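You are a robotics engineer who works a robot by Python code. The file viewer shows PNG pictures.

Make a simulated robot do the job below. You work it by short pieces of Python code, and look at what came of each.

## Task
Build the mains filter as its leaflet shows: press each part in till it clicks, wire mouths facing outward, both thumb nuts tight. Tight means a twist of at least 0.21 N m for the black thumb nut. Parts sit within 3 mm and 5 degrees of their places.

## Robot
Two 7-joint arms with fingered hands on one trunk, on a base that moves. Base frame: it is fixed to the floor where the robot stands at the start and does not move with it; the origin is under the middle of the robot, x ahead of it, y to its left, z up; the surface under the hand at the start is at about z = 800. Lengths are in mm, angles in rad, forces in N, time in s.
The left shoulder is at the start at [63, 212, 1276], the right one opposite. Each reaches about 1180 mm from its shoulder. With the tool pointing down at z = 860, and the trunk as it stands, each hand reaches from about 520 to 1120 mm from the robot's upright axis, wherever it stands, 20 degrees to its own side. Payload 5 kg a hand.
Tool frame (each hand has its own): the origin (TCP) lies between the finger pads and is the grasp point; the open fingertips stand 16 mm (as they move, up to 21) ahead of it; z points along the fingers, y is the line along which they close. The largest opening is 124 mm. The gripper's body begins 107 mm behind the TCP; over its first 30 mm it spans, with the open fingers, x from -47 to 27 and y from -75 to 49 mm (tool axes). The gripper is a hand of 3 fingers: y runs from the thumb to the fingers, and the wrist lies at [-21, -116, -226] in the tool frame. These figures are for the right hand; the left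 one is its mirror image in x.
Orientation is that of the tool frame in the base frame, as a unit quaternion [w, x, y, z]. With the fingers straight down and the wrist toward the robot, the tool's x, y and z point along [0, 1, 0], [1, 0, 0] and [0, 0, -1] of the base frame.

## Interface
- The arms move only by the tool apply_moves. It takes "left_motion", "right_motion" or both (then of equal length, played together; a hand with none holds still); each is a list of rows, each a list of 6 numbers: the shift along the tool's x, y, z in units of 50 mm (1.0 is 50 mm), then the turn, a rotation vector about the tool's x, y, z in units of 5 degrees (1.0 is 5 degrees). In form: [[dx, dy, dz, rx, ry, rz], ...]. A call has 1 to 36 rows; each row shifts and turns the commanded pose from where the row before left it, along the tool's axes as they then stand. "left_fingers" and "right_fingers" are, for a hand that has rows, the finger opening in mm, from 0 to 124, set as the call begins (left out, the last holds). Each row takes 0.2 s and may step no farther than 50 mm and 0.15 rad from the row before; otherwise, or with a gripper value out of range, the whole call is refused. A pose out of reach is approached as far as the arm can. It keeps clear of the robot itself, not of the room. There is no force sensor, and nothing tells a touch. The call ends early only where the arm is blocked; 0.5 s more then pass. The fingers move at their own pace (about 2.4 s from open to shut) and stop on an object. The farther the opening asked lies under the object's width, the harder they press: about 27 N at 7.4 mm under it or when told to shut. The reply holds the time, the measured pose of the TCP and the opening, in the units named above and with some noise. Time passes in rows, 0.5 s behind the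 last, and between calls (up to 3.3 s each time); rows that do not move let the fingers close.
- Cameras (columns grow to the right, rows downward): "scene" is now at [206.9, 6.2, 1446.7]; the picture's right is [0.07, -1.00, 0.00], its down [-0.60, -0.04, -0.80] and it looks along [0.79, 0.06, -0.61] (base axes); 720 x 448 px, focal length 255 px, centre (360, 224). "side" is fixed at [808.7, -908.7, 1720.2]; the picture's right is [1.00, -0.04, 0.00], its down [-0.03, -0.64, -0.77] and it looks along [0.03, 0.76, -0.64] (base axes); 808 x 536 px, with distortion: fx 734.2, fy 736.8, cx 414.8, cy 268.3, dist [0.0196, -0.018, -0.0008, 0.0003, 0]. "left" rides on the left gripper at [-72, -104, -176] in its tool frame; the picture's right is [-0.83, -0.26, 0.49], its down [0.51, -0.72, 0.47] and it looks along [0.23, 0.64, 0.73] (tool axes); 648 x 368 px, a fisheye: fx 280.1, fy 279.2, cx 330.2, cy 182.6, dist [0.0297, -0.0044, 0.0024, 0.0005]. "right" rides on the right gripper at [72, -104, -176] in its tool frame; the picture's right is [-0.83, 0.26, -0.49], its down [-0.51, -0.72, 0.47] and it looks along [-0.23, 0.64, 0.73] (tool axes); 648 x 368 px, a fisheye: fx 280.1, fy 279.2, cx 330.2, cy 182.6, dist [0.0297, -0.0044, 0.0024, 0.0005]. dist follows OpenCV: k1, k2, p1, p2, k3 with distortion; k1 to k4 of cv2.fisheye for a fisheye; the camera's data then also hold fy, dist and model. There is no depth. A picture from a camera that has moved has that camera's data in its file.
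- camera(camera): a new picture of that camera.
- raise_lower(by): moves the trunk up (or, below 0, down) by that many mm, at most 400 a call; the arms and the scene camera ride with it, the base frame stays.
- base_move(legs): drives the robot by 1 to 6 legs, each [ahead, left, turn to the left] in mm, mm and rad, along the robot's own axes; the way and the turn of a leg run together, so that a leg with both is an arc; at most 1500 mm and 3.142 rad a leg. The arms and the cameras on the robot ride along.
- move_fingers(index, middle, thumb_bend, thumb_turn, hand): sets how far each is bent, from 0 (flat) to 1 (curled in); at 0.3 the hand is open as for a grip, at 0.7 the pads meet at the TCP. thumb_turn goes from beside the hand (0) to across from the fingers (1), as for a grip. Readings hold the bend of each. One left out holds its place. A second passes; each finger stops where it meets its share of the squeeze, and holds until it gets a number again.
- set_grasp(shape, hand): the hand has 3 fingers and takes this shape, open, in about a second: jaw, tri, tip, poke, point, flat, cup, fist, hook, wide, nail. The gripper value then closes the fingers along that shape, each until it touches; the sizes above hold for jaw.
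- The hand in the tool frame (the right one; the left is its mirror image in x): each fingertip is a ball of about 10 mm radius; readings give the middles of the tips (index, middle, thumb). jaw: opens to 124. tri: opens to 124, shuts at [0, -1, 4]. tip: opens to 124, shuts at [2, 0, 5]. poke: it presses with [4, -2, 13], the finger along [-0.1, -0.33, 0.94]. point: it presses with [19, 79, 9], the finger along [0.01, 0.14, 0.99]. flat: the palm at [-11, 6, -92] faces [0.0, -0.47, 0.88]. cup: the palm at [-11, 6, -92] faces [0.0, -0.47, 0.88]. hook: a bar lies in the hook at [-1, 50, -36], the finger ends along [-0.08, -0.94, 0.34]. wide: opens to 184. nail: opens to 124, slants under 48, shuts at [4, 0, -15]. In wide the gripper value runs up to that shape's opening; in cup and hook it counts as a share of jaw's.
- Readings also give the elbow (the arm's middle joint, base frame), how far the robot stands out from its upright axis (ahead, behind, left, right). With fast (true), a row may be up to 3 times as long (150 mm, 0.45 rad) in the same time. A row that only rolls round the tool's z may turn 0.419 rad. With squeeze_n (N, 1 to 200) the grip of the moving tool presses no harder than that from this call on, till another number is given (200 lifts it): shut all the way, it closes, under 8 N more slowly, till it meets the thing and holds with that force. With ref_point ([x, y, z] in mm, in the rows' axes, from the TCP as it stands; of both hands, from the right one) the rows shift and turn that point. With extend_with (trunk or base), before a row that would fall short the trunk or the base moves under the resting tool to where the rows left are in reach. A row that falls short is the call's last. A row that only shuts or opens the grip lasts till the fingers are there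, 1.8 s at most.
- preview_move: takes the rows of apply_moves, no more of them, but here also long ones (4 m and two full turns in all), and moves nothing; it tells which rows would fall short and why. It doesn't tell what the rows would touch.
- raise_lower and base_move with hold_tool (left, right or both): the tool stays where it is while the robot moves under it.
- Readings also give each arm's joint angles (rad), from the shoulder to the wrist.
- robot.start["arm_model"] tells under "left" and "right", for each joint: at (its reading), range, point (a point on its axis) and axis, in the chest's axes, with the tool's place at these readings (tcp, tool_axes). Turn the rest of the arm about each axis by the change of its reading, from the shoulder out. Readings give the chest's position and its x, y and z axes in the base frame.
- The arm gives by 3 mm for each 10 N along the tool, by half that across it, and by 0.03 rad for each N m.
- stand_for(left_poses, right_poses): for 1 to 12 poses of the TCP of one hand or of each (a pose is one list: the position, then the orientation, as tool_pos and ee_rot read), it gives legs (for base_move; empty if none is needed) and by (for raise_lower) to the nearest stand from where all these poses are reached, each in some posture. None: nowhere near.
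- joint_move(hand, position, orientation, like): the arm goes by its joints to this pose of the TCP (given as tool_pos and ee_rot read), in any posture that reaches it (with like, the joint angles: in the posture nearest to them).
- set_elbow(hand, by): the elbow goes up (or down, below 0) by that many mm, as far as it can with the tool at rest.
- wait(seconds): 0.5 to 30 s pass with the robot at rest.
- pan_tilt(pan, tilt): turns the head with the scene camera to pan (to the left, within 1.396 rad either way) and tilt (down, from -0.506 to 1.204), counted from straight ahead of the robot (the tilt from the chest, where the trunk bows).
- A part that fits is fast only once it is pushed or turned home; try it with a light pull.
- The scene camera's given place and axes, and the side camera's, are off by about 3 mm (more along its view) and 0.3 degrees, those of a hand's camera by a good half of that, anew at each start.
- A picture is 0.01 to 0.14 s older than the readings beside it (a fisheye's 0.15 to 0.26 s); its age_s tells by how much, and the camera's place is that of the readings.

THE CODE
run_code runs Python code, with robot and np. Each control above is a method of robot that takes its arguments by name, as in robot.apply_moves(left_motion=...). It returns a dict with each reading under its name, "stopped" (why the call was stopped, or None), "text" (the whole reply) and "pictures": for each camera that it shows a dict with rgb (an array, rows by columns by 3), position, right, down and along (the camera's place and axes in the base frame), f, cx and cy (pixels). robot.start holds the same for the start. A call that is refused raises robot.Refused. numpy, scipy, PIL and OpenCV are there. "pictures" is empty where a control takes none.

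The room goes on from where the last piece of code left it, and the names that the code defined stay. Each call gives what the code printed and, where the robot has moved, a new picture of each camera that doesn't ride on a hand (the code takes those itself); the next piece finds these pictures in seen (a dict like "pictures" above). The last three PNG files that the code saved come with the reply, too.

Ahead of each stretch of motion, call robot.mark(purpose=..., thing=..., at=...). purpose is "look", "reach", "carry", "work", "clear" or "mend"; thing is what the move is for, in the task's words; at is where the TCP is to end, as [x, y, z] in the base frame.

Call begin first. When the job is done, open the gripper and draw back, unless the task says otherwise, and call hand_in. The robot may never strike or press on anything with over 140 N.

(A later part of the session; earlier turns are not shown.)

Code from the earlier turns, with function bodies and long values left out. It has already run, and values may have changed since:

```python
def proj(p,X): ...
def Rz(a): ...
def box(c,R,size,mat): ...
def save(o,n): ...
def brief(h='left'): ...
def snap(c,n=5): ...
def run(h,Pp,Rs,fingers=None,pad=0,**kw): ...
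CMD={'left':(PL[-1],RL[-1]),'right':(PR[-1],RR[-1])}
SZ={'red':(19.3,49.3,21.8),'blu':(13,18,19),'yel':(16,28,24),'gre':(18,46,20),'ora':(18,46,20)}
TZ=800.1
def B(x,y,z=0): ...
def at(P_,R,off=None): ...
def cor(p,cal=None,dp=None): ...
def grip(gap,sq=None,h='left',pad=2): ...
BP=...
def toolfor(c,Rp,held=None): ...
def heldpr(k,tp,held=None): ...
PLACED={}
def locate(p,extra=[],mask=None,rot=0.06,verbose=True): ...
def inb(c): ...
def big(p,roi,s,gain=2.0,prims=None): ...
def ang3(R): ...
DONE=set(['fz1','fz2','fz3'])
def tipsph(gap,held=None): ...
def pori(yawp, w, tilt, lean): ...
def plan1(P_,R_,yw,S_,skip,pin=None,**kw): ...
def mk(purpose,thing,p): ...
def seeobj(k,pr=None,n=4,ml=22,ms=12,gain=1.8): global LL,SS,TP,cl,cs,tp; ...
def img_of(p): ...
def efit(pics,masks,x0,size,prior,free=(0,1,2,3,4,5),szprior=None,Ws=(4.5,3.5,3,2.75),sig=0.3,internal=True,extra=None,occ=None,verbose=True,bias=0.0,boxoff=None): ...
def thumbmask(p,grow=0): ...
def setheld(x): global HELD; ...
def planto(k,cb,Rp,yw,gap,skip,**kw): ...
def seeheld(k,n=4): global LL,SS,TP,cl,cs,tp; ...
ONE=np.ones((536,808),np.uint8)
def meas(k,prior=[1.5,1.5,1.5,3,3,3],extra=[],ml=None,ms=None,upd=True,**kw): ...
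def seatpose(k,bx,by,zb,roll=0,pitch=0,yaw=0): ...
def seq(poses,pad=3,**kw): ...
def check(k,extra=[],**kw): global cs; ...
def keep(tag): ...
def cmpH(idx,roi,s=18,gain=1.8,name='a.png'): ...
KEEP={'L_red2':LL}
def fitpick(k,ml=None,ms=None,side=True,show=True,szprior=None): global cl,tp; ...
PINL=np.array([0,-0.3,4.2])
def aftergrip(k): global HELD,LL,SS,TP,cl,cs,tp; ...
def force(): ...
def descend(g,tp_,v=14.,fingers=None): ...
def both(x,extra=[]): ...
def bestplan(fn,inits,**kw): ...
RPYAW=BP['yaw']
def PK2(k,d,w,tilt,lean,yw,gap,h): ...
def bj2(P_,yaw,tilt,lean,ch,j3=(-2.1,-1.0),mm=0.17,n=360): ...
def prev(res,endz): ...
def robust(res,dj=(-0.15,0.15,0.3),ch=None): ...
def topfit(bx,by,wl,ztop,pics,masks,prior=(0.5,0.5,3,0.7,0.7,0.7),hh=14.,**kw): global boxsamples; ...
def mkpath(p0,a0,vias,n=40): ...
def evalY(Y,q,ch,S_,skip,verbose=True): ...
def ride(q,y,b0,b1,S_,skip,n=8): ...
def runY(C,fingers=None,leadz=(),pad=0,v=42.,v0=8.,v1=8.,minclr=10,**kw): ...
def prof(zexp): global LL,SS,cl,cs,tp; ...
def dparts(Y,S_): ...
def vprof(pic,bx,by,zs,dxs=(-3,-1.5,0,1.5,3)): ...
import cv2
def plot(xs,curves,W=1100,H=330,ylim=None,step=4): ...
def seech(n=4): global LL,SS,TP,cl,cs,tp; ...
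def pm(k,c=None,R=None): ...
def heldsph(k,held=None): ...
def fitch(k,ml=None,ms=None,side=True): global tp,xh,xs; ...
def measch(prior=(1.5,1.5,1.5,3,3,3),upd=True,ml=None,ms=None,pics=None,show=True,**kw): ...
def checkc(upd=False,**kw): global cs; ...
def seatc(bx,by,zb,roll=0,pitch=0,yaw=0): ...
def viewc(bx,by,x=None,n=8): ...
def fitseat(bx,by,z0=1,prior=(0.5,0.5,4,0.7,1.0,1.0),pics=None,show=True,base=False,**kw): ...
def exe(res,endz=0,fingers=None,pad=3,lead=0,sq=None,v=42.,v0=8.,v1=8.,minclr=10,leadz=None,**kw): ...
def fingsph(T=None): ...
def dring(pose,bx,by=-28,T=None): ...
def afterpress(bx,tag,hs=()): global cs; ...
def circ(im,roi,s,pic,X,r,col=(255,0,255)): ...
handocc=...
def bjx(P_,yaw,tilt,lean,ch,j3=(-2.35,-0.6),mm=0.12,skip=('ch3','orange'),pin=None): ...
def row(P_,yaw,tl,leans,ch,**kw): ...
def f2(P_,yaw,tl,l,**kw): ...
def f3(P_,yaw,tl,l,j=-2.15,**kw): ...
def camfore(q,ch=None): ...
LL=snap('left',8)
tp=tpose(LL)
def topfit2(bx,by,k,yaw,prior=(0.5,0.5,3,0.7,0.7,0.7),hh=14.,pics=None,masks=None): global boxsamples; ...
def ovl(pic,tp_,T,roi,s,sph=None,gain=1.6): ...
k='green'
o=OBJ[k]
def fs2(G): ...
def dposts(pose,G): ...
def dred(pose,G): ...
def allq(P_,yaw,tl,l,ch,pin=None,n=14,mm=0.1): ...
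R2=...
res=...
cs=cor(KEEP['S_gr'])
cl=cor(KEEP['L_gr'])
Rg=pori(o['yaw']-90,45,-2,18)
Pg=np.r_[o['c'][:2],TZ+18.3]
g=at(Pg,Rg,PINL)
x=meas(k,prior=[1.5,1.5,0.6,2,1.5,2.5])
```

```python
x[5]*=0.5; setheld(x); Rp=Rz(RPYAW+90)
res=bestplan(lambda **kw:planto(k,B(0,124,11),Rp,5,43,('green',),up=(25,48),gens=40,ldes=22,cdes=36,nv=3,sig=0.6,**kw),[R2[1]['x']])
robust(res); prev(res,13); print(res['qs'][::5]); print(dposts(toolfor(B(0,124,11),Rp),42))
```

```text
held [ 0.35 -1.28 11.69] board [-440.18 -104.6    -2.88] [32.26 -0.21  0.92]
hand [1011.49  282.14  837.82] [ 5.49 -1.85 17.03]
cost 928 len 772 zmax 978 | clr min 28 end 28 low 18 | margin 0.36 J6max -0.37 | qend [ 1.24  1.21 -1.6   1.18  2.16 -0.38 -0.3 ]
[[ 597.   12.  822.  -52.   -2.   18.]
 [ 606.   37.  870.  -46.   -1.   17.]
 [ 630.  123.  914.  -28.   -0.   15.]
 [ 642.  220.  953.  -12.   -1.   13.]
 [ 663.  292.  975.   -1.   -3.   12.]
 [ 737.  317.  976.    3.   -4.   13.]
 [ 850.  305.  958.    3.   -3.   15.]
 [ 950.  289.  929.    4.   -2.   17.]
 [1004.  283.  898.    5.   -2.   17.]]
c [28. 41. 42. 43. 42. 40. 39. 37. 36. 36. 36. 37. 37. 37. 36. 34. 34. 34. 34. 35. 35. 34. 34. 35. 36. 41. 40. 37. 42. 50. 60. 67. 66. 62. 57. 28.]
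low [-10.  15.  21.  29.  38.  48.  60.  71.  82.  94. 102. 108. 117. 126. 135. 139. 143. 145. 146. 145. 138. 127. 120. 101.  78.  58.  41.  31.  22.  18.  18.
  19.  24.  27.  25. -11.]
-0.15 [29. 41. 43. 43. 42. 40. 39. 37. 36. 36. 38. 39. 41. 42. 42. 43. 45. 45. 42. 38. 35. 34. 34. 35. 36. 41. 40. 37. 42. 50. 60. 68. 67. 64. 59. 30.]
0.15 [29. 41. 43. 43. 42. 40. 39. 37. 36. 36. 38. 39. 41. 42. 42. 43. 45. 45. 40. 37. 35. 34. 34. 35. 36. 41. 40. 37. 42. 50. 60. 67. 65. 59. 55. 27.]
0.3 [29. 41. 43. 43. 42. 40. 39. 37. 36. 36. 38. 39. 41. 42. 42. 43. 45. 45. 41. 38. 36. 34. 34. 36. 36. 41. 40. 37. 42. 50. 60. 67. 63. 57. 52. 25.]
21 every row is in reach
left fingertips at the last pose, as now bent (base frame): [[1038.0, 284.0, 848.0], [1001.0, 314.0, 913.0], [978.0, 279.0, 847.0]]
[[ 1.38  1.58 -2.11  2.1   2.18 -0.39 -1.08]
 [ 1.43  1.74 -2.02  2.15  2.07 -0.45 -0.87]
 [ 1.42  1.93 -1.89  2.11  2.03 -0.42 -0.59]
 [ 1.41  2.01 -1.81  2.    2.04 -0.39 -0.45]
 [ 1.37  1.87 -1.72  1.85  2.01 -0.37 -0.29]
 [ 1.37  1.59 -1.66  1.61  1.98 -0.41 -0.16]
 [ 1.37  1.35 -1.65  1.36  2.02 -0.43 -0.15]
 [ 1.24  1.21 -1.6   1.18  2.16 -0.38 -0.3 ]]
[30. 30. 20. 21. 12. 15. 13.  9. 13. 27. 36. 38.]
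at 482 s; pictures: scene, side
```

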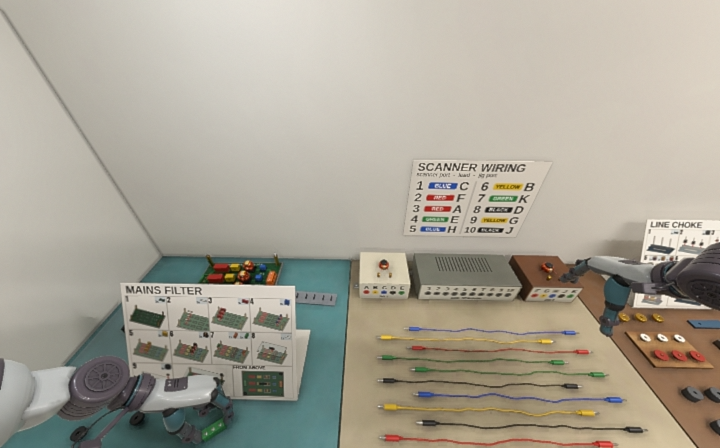

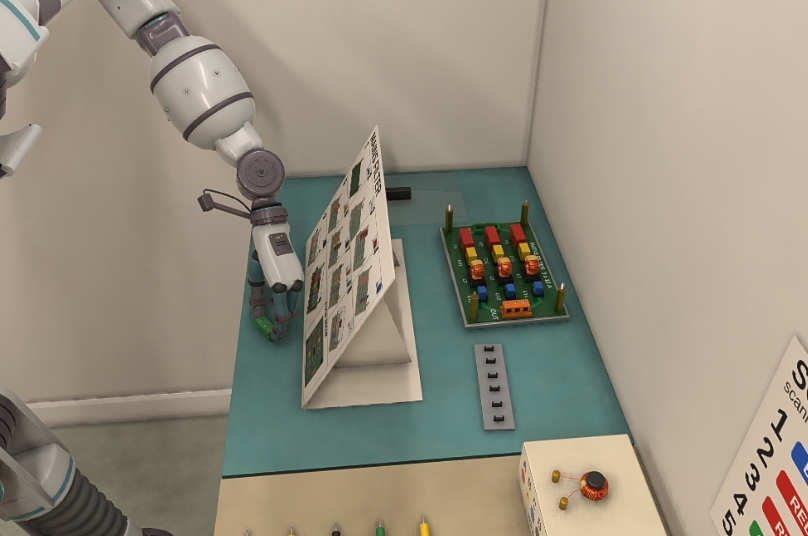

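```python
res=bestplan(lambda **kw:planto(k,B(0,124,11),Rp,5,43,('green',),up=(25,56),gens=15,ldes=28,cdes=36,nv=3,sig=0.3,**kw),[res['x']])
mk('carry','green terminal block',res['p1'])
exe(res,endz=14); YAW=5
FR=[box(B(0,124,2.9),Rz(RPYAW+90),(22.5,51.3,5.8),'f')]
x=check(k,extra=FR); both(x,FR); save(big(cl,(0,0,648,368),2,1.5),'b.png')
```

```text
hand [1011.49  282.14  837.82] [ 5.49 -1.85 17.03]
cost 940 len 780 zmax 982 | clr min 28 end 28 low 21 | margin 0.36 J6max -0.38 | qend [ 1.23  1.21 -1.59  1.18  2.16 -0.38 -0.3 ]
[[ 597.   12.  822.  -52.   -2.   18.]
 [ 606.   37.  870.  -46.   -1.   17.]
 [ 630.  123.  916.  -28.   -0.   15.]
 [ 642.  220.  956.  -12.   -1.   13.]
 [ 663.  292.  978.   -1.   -3.   12.]
 [ 737.  317.  980.    3.   -4.   13.]
 [ 850.  305.  964.    3.   -3.   15.]
 [ 950.  289.  936.    4.   -2.   17.]
 [1004.  283.  906.    5.   -2.   17.]]
c [28. 41. 42. 43. 42. 41. 39. 38. 37. 37. 37. 38. 39. 39. 38. 36. 36. 35. 34. 35. 35. 34. 34. 35. 35. 40. 45. 43. 47. 54. 63. 67. 70. 66. 62. 28.]
low [-10.  15.  21.  29.  38.  49.  60.  72.  84.  95. 104. 111. 119. 129. 138. 143. 146. 149. 150. 150. 141. 131. 124. 105.  83.  63.  47.  37.  29.  24.  24.
  24.  27.  30.  30. -11.]
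rows 21 minclr 34 bulge/Lwall margin 0.36 dq 0.10 pred [ 1.26  1.23 -1.6   1.2   2.12 -0.39 -0.26]
t 487.2 stop None | left [1009.9, 283.2, 854.2] gap 39.5 q [ 1.26  1.23 -1.63  1.2   2.14 -0.39 -0.27] E [495.4, 309.4, 1277.3] clr 37 bulge/leaflet chest [307.4, -341.0, 1373.2]
dp [ 1.38 -0.   -0.03 -0.1  -0.01 -0.  ] n 11 rms 0.33 max 0.74
tool [1010.36  281.83  854.14] [ 5.3  -1.86 16.92] err [-1.13 -0.31  2.32] [-0.18 -0.01 -0.11] tips [[-0.8, 28.7, 5.2], [-1.0, -32.2, 4.1]] gap 39.5
part in board [ -1.16 123.82  27.31] ang [89.82 -0.01 -0.11]
efit [1008.64  278.5   844.93   95.84    0.15   -1.07   17.35   45.4    21.9 ] 
   d [-1.1  -0.2   2.11  0.81  0.16 -0.96  0.    0.    0.  ] sd [0.38 0.2  0.38 0.51 1.58 0.83] n [47, 47] mad [0.12, 0.15]
board [ -2.27 123.73  29.43] [-89.37   0.15  -1.07]
at 487 s; pictures: scene, side, a.png, b.png
```

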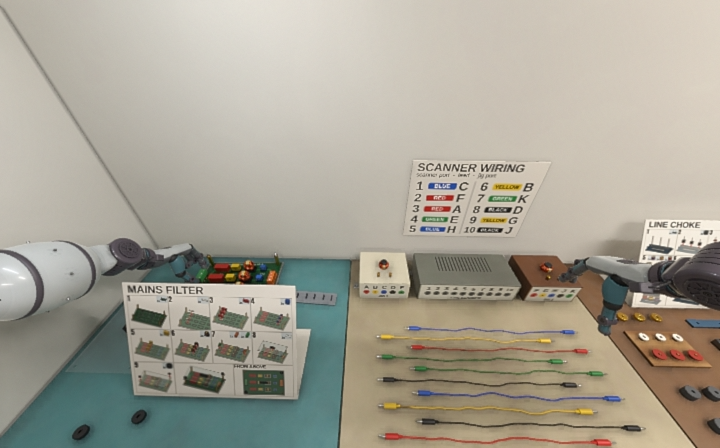

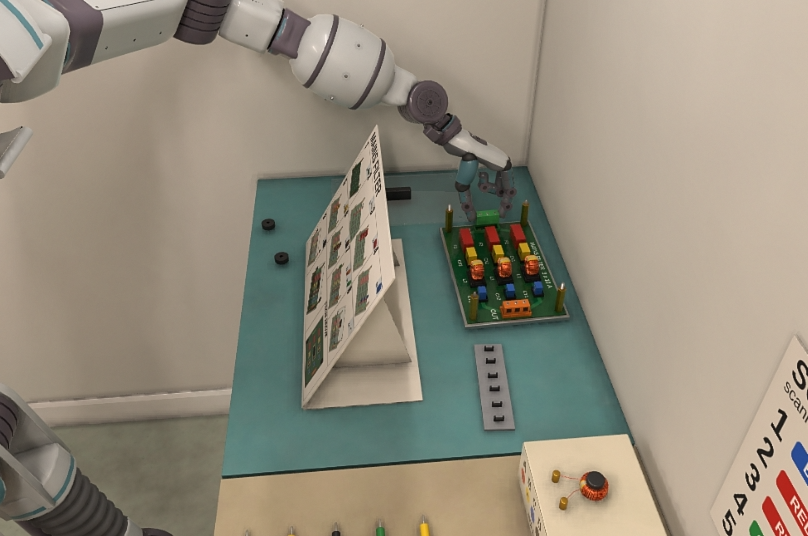

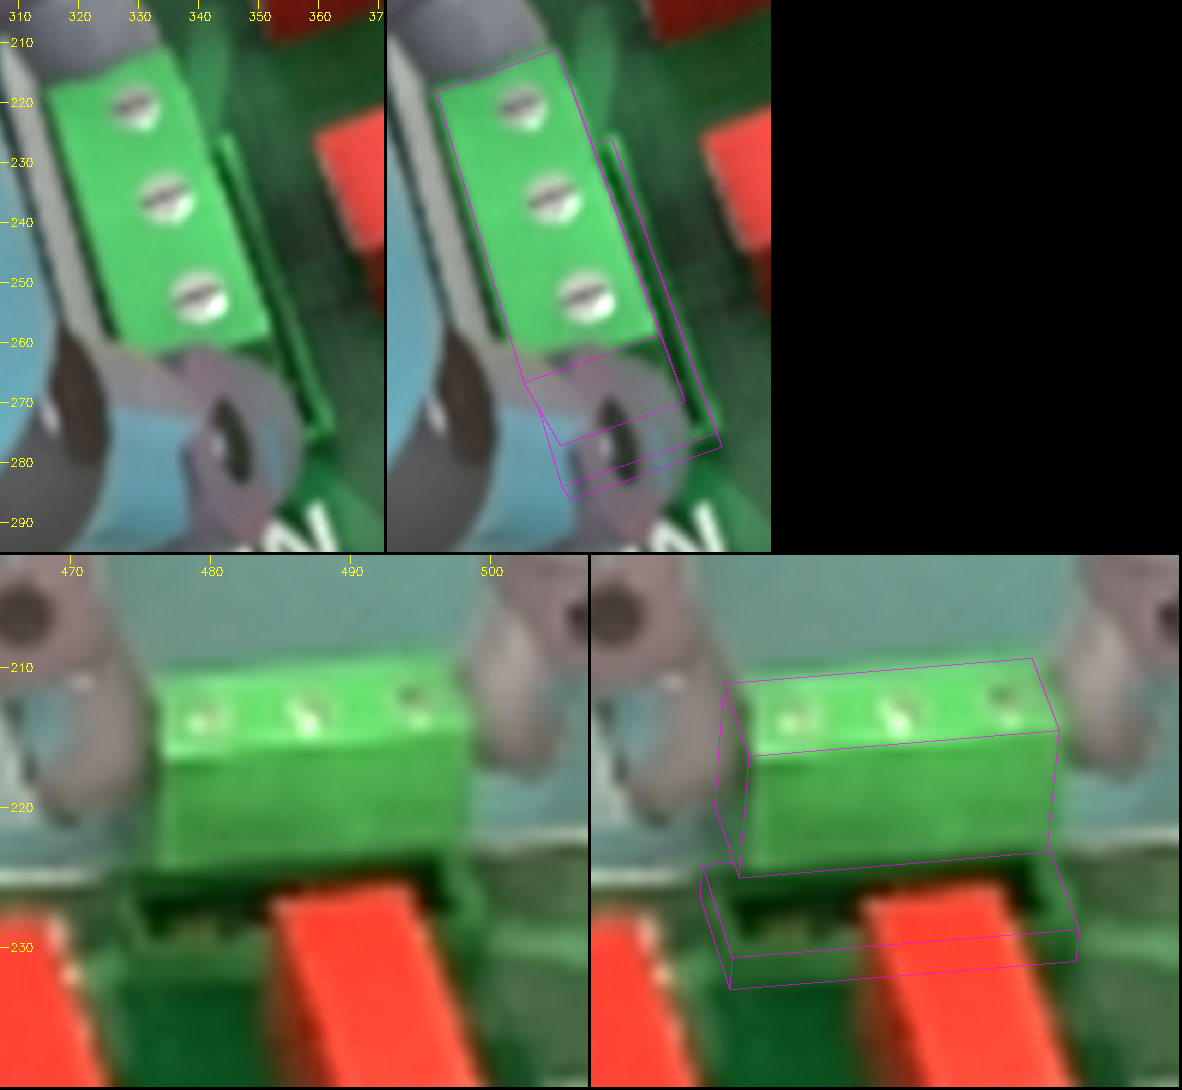

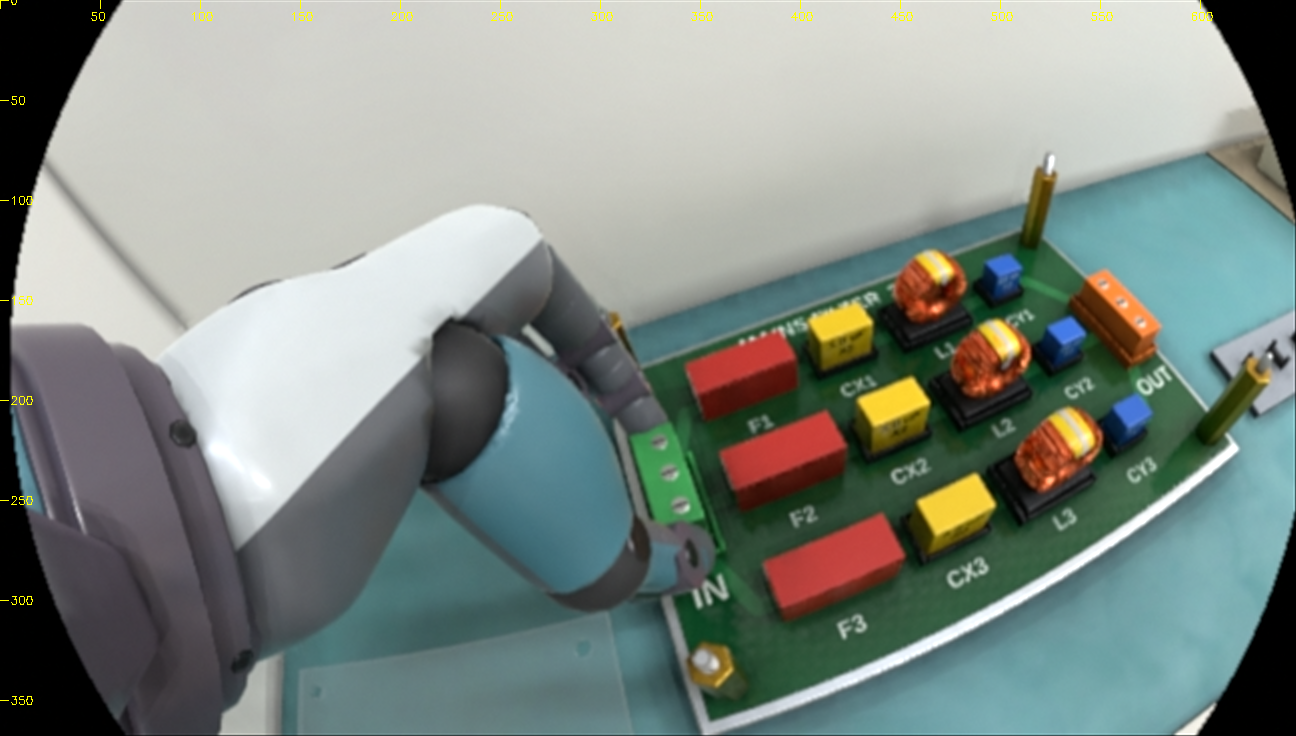

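```python
KEEP['L_in']=LL; x[5]*=0.6; setheld(x); FREE=1.8
seq([seatpose(k,bx,by,z_,yaw=90) for bx,by,z_ in ((-1.2,123.9,14),(-0.2,124,10),(0,124,6.8),(0,124,4.5))]); brief()
x=check(k,extra=FR,prior=[1,1,1,1.5,1.5,1.5]); print('force',force()); both(x,FR)
```

```text
held [-0.36 -2.32  9.66] board [ -2.27 123.73  29.43] [-89.37   0.15  -0.64]
t 488.7 stop None | left [1011.1, 283.6, 839.1] gap 39.5 q [ 1.21  1.2  -1.58  1.16  2.2  -0.4  -0.35] E [502.4, 307.2, 1268.1] clr 30 bulge/leaflet chest [307.1, -341.1, 1373.1]
dp [ 1.08  0.76 -0.63 -0.04  0.02 -0.  ] n 9 rms 0.35 max 1.03
tool [1012.03  282.43  840.14] [ 4.72 -1.88 17.37] err [-1.7  -0.27  2.33] [-0.15  0.12 -0.3 ] tips [[-0.8, 28.7, 5.2], [-1.0, -32.2, 4.1]] gap 39.5
part in board [ -0.58 124.12  15.45] ang [-89.96   0.13  -0.19]
efit [1010.39  279.06  830.78   94.96   -0.31    0.12   17.35   45.4    21.9 ] 
   d [ 0.11  0.01 -0.17 -0.28 -0.44  0.31  0.    0.    0.  ] sd [0.34 0.16 0.42 0.43 1.28 0.67] n [48, 46] mad [0.15, 0.26]
board [ -0.47 124.12  15.28] [89.76 -0.31  0.12]
force 1.7671748455748002
at 489 s; pictures: scene, side, a.png
```

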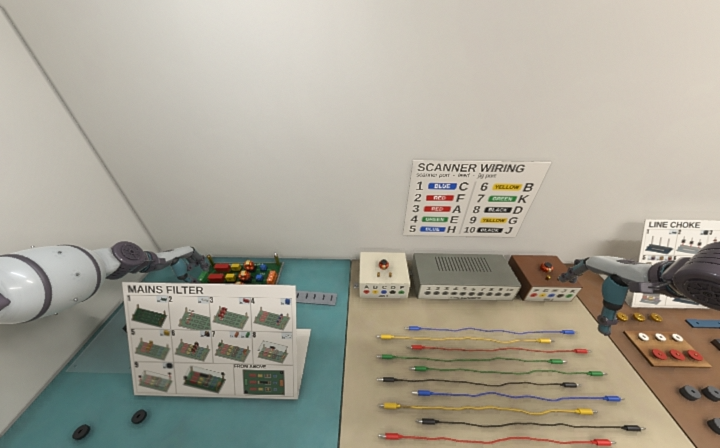

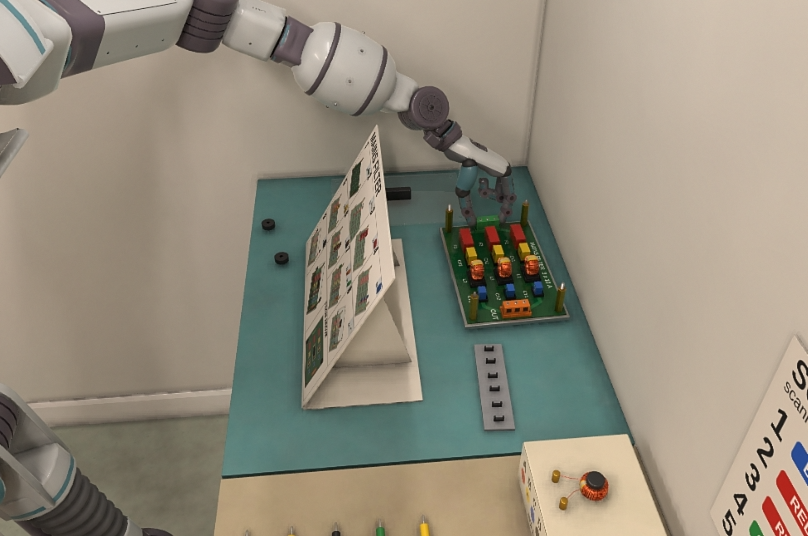

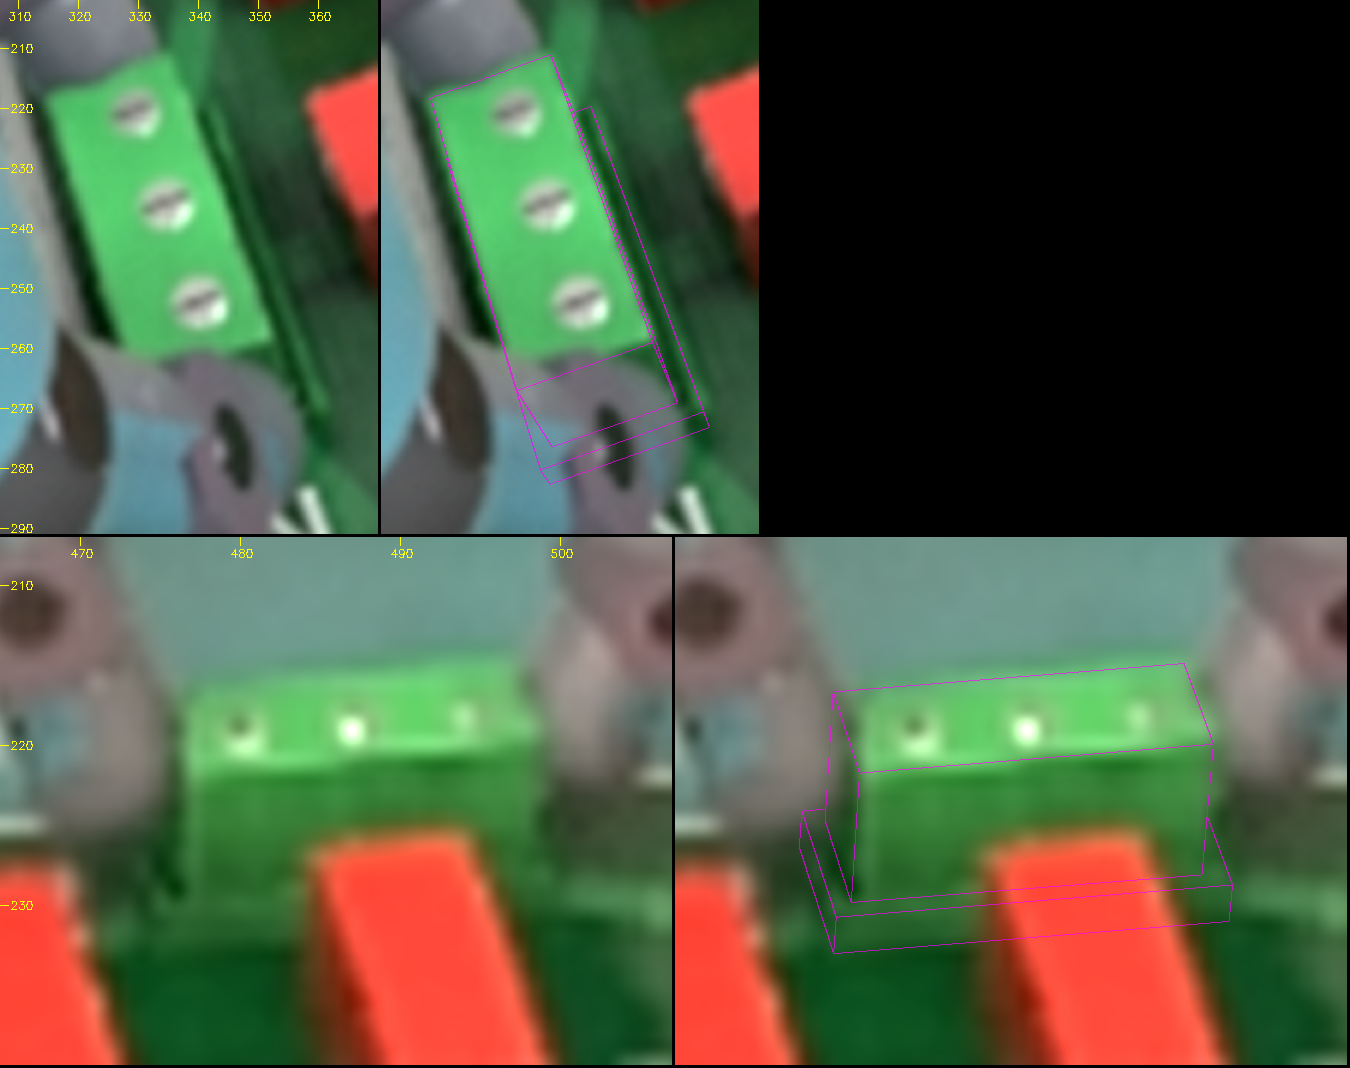

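```python
setheld(x); h0=keep('gr_mouth'); FREE=2.2
mk('work','green terminal block',seatpose(k,0,124,0,yaw=90)[0])
seq([seatpose(k,-0.1,by,z_,yaw=90) for by,z_ in ((124,2),(123.9,-0.5),(123.6,-3),(123.3,-5.5),(123.1,-7.5),(123,-8.5))]); brief()
seeheld(k); print('force',force()); x,E=topfit2(0,124,k,90,hh=11.); both(x,FR); h1=keep('gr_press'); cmpH([h0,h1],(468,210,504,236),18,name='b.png')
```

```text
held [-0.31 -2.21  9.83] board [ -0.47 124.12  15.28] [89.76 -0.31  0.12]
t 490.6 stop None | left [1011.2, 283.1, 833.6] gap 40.7 q [ 1.19  1.19 -1.56  1.14  2.21 -0.4  -0.37] E [504.3, 301.9, 1260.7] clr 26 bulge/leaflet chest [305.1, -342.7, 1373.2]
dp [ 1.7   0.19 -1.03 -0.03  0.01 -0.01] n 9 rms 0.34 max 0.96
tool [1012.42  282.2   834.44] [ 4.86 -1.75 17.58] err [-1.82  0.6   9.46] [-0.25 -0.06  0.03] tips [[-0.8, 28.7, 5.2], [-0.5, -33.6, 4.0]] gap 40.7
part in board [ -0.12 123.82   9.59] ang [89.89 -0.18  0.33]
force 24.189186203448646
top [ -0.41 123.87  21.66] (full depth 21.9) ang [89.83  0.16  0.03] sd [0.31 0.3  0.42] [16, 29]
at 491 s; pictures: scene, side, a.png, b.png
```

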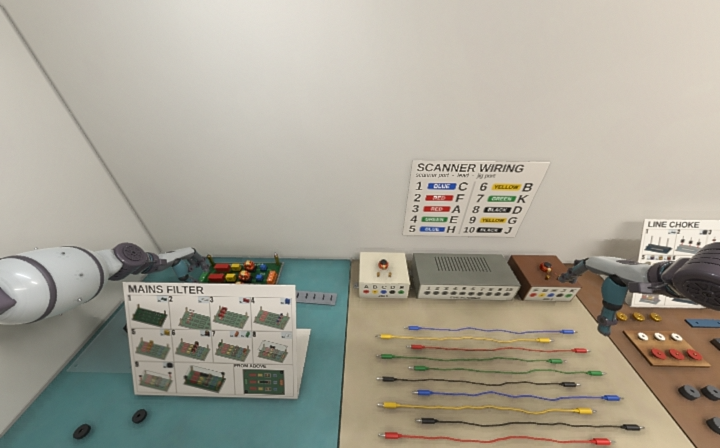

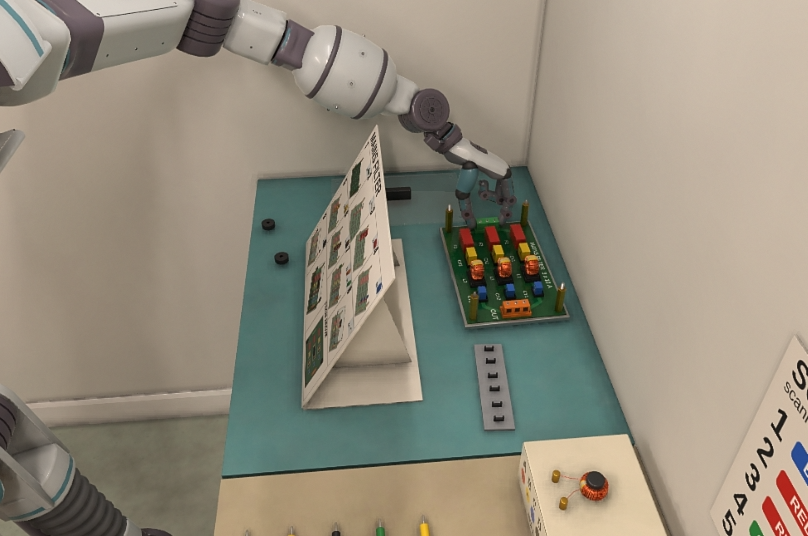

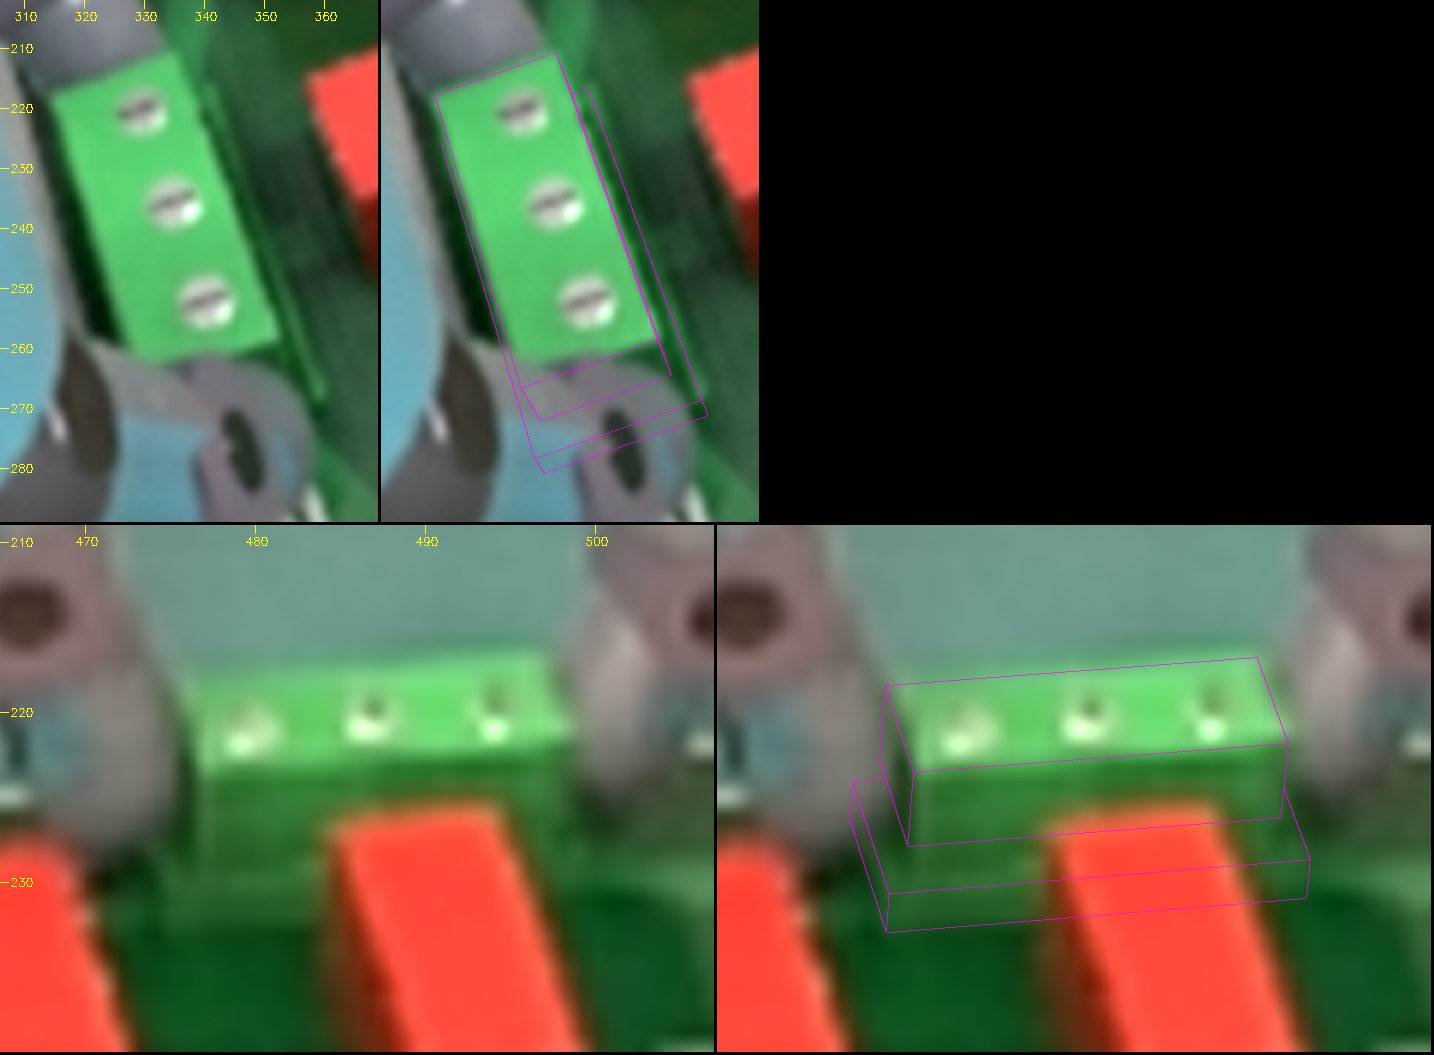

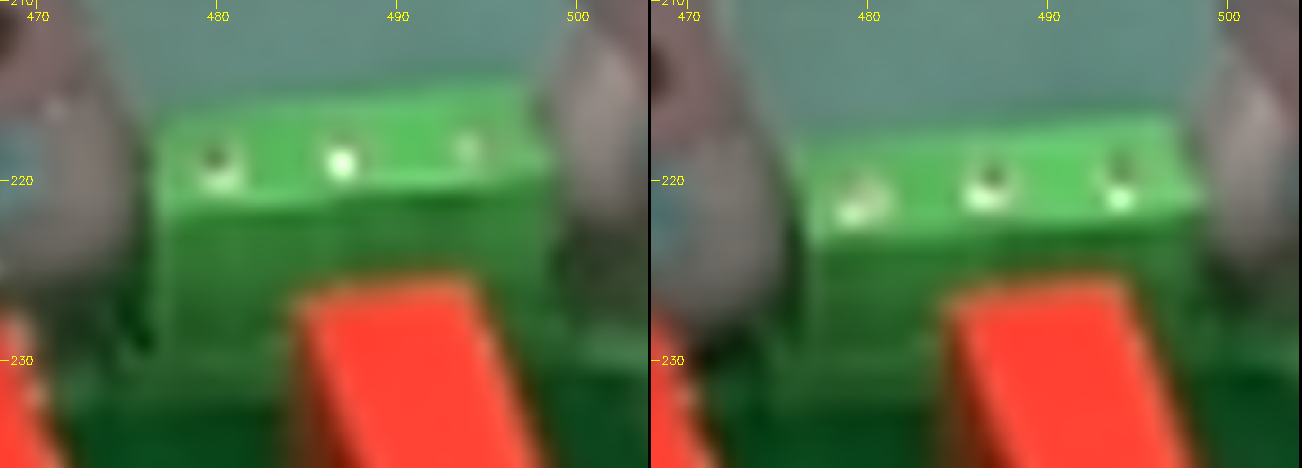

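```python
p0,R0=CMD['left']; run('left',[p0+[0,0.09*f,f] for f in (3.5,7,9.1,9.9)],[R0]*4,pad=3); brief()
seeheld(k); print('force',force()); x,E=topfit2(0,124,k,90,hh=11.); h2=keep('gr_pull'); cmpH([h1,h2],(468,210,504,236),18,name='b.png')
```

```text
t 492.1 stop None | left [1011.0, 282.9, 834.9] gap 39.9 q [ 1.2   1.2  -1.57  1.15  2.2  -0.4  -0.35] E [502.2, 304.5, 1264.4] clr 26 bulge/leaflet chest [306.8, -341.0, 1371.6]
dp [ 0.35 -0.81 -1.12 -0.05  0.02 -0.03] n 9 rms 0.35 max 0.85
tool [1012.41  282.05  836.04] [ 4.72 -1.66 17.38] err [-1.83 -0.44  1.16] [-0.4   0.03 -0.17] tips [[-0.8, 28.7, 5.2], [-0.5, -33.6, 4.0]] gap 39.9
part in board [ -0.16 123.71  11.18] ang [89.75 -0.09  0.13]
force -3.4747719218203965
top [ -0.42 123.87  21.6 ] (full depth 21.9) ang [89.81  0.15  0.04] sd [0.31 0.31 0.42] [16, 29]
at 492 s; pictures: scene, side, b.png
```

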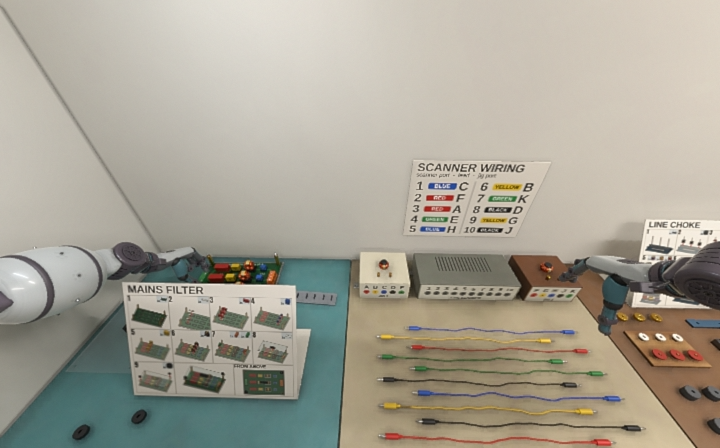

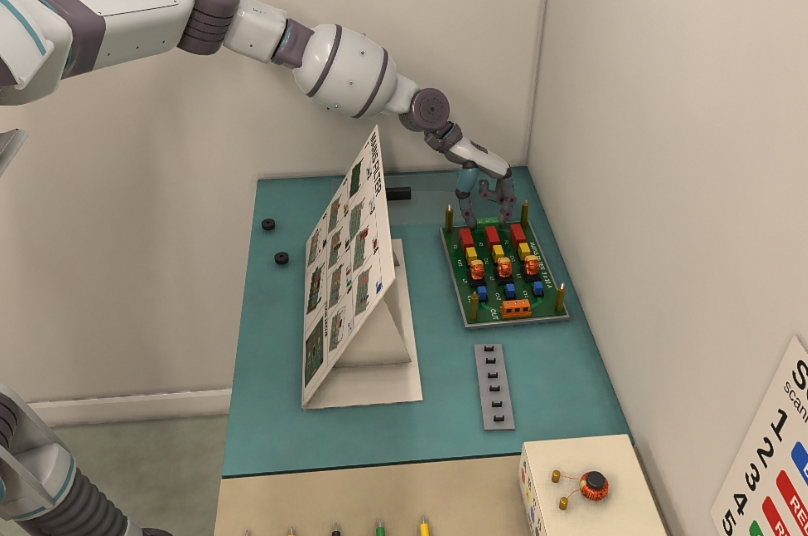

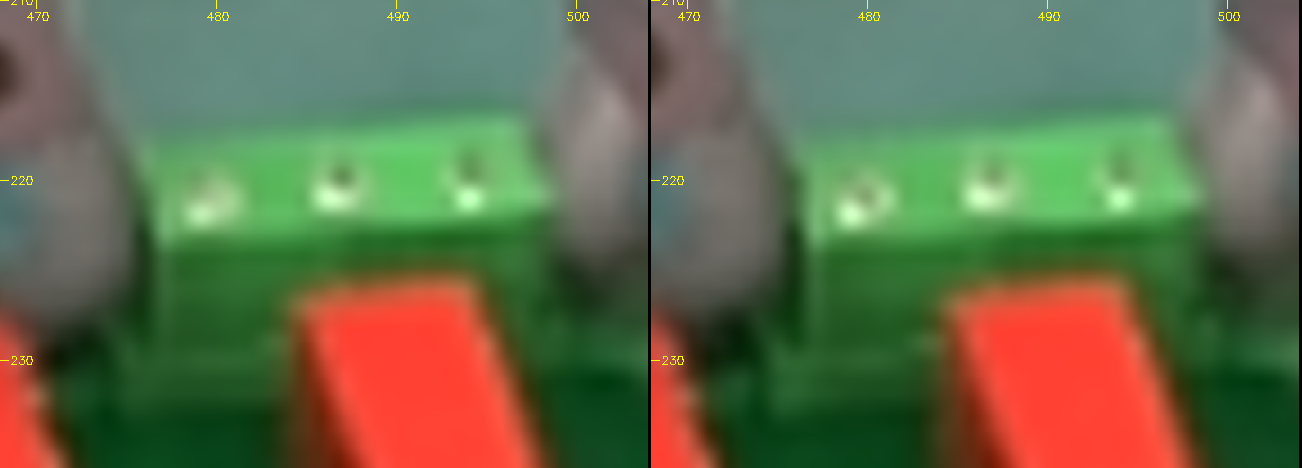

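```python
DONE.add('green'); PLACED['IN']=[box(B(0,124,11),Rz(RPYAW+90),SZ['gre'],'gre')]
L30=snap('left',20); locate(L30,extra=heldpr(k,tp)); c30=cor(L30); S30=snap('side',30); locate(S30,extra=heldpr(k,tp)); s30=cor(S30); KEEP['L_in2']=L30
for kk,by in (('red',76),('yel',23.85),('blu',-79)):
    for bx in (52,0,-52):
        print(kk,bx,end=' '); topfit2(bx,by,kk,0,prior=(0.4,0.4,3,0.7,0.7,0.7),hh=12.,pics=[c30,s30],masks=[thumbmask(L30),ONE])
for bx in (52,0,-52): fitseat(bx,-28,pics=[c30,s30],show=False)
topfit2(0,-124,'ora',90,hh=11.,pics=[c30,s30],masks=[thumbmask(L30),ONE])
save(big(c30,(335,60,648,330),5,1.5),'a.png')
```

```text
dp [ 0.35 -0.82 -1.12 -0.04  0.02 -0.03] n 9 rms 0.34 max 0.85
dp [ 0.19 -0.22  0.09  0.   -0.01  0.01] n 11 rms 0.15 max 0.34
red 52 top [51.81 75.88 23.7 ] (full depth 23.6) ang [-0.11 -0.1  -1.5 ] sd [0.33 0.18 0.38] [96, 18]
red 0 top [-0.29 76.09 24.04] (full depth 23.6) ang [ 0.13  0.12 -1.71] sd [0.23 0.14 0.35] [111, 19]
red -52 top [-52.3   76.31  24.59] (full depth 23.6) ang [ 0.17  0.19 -1.13] sd [0.22 0.18 0.58] [125, 19]
yel 52 top [51.87 23.96 25.68] (full depth 25.7) ang [-0.01  0.07 -0.66] sd [0.27 0.16 0.29] [64, 13]
yel 0 top [ 0.04 24.08 25.83] (full depth 25.7) ang [ 0.3  -0.01 -0.38] sd [0.22 0.17 0.33] [74, 13]
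yel -52 top [-52.18  24.17  25.75] (full depth 25.7) ang [ 0.04 -0.19 -0.66] sd [0.15 0.18 0.35] [83, 12]
blu 52 top [ 52.23 -79.01  20.63] (full depth 20.8) ang [-0.05 -0.01 -0.04] sd [0.26 0.25 0.29] [36, 8]
blu 0 top [ -0.01 -79.12  20.66] (full depth 20.8) ang [ 0.04  0.1  -0.13] sd [0.23 0.27 0.31] [38, 8]
blu -52 top [-51.86 -78.64  20.31] (full depth 20.8) ang [-0.12 -0.28 -0.13] sd [0.18 0.29 0.33] [39, 8]
seat [ 52.02 -28.16   0.54] [ 0.02  0.28 -0.39] sd [0.35 0.35 0.29] [82, 40]
seat [  0.12 -28.     0.38] [-0.03 -0.02  0.06] sd [0.35 0.35 0.31] [89, 40]
seat [-51.97 -28.12   0.74] [-0.55  0.19 -0.3 ] sd [0.29 0.35 0.3 ] [95, 39]
top [  -0.12 -123.87   21.59] (full depth 21.9) ang [89.82 -0.19  0.49] sd [0.22 0.19 0.17] [77, 34]
at 492 s; pictures: a.png
```

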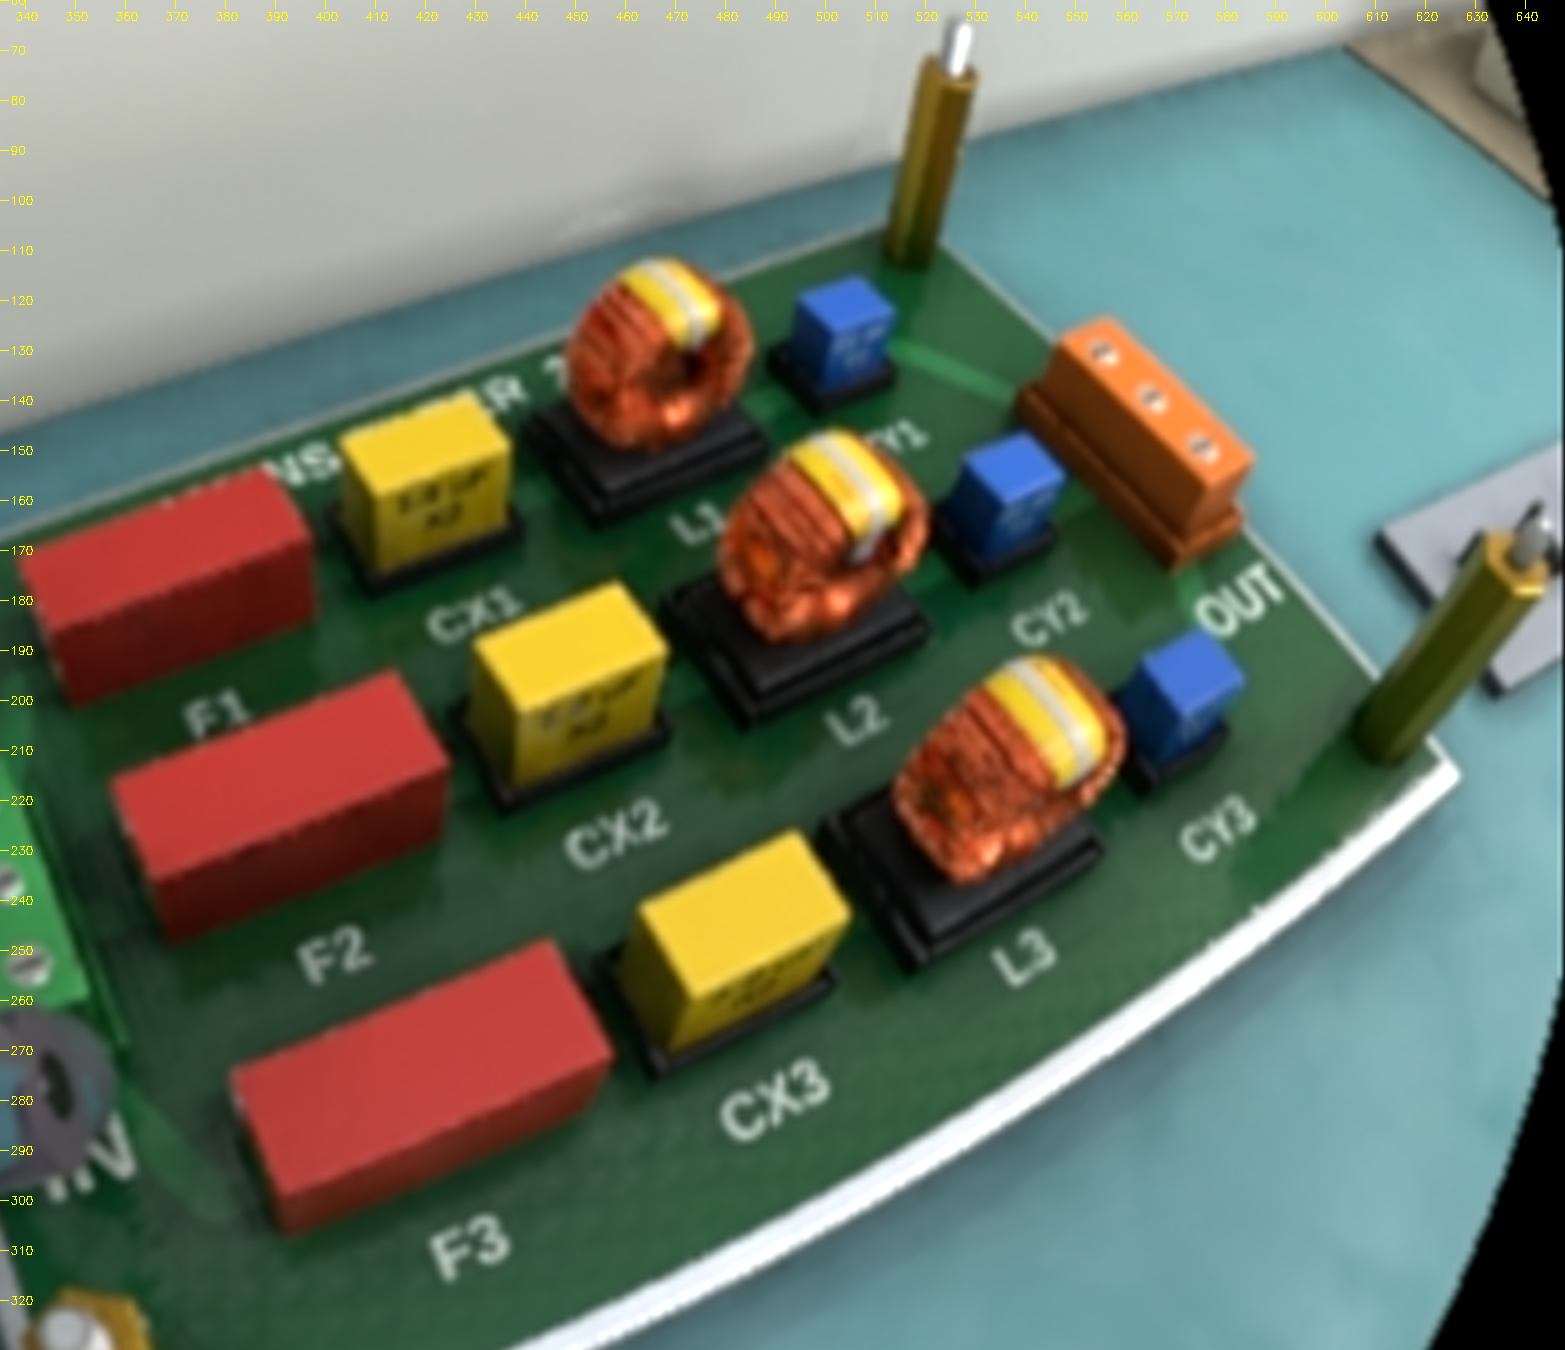

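```python
cg=KEEP['S_gr']; locate(cg); cg=cor(cg)
zs=np.linspace(14,34,161); P3=[vprof(cg,bx,76-24.85,zs,(-4,-2,0,2,4)) for bx in(-52,0,52)]; P4=[vprof(cg,bx,76+24.85,zs,(-4,-2,0,2,4)) for bx in(-52,0,52)]
save(np.vstack([plot(zs,[p[0] for p in P3],step=1),plot(zs,[p[0]-p[1] for p in P4],step=1)]),'a.png')
for bx in (52,0,-52):
    x_,E,sd=efit([c30,cg],[thumbmask(L30),ONE],np.r_[B(bx,76,11.9),BP['yaw'],0,0],SZ['red'],[0.3,0.3,2,0.5,0.2,0.2],occ=handocc,verbose=False,szprior=0.5); print(bx,inb(x_[:3]),x_[6:],'top %.2f'%(inb(x_[:3])[2]+x_[8]/2),'bottom %.2f'%(inb(x_[:3])[2]-x_[8]/2))
```

```text
dp [ 0.25 -0.12  0.06  0.   -0.01  0.02] n 11 rms 0.16 max 0.35
52 [52.04 75.67 11.82] [19.9  49.22 23.18] top 23.41 bottom 0.23
0 [-0.   75.68 11.95] [19.83 49.06 23.24] top 23.57 bottom 0.34
-52 [-52.02  75.8   11.92] [19.55 49.18 23.42] top 23.63 bottom 0.22
at 492 s; pictures: a.png
```

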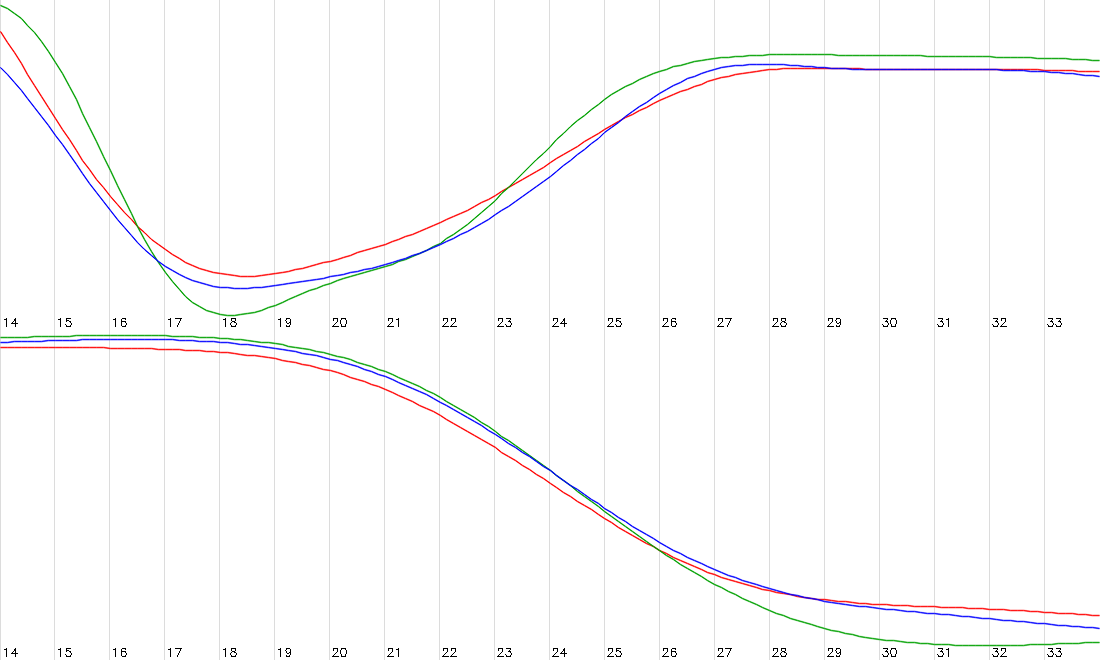

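```python
def topview(pic,x0,x1,y0,y1,z,s=3.):
    xs=np.arange(x0,x1,1/s); ys=np.arange(y1,y0,-1/s); X,Y=np.meshgrid(xs,ys); P_=np.c_[X.ravel(),Y.ravel(),np.full(X.size,z)]
    uv=proj(pic,P_).astype(np.float32).reshape(*X.shape,2); return cv2.remap(img_of(pic).astype(np.float32),uv[...,0],uv[...,1],cv2.INTER_CUBIC)
def hp(im,sg=25,gn=9):
    g_=im.mean(2); d=g_-cv2.GaussianBlur(g_,(0,0),sg); return np.repeat(np.clip(128+gn*d,0,255)[...,None],3,2).astype(np.uint8)
def ticks(im,x0,y1,s,step=20):
    im=np.ascontiguousarray(im)
    for v in range(int(np.ceil(x0/step)*step),int(x0+im.shape[1]/s),step): u=int((v-x0)*s); cv2.line(im,(u,0),(u,8),(255,255,0),1); cv2.putText(im,str(v),(u+2,18),0,0.35,(255,255,0))
    for v in range(int(y1//step*step),int(y1-im.shape[0]/s),-step): u=int((y1-v)*s); cv2.line(im,(0,u),(8,u),(255,255,0),1); cv2.putText(im,str(v),(10,u+4),0,0.35,(255,255,0))
    return im
for nm in ('L_ch2','L_or1'): locate(KEEP[nm])
ims=[ticks(hp(topview(cor(KEEP[nm]),670,1000,290,520,TZ+3,2.4)),670,520,2.4) for nm in ('L_ch3','L_ch2','L_or1','L_in2')]
save(np.vstack([np.hstack(ims[:2]),np.hstack(ims[2:])]),'a.png')
ims=[ticks(hp(topview(cor(KEEP[nm]),670,1000,290,520,TZ+3,2.4)),670,520,2.4) for nm in ('S_gr','L_red2','L_blue3','sc_blue3')]
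save(np.vstack([np.hstack(ims[:2]),np.hstack(ims[2:])]),'b.png')
```

```text
dp [ 1.38 -0.39 -1.62  0.03 -0.02 -0.01] n 2 rms 0.39 max 0.58
dp [ 1.25 -0.1   1.02 -0.01 -0.02 -0.  ] n 5 rms 0.14 max 0.23
at 492 s; pictures: a.png, b.png
```

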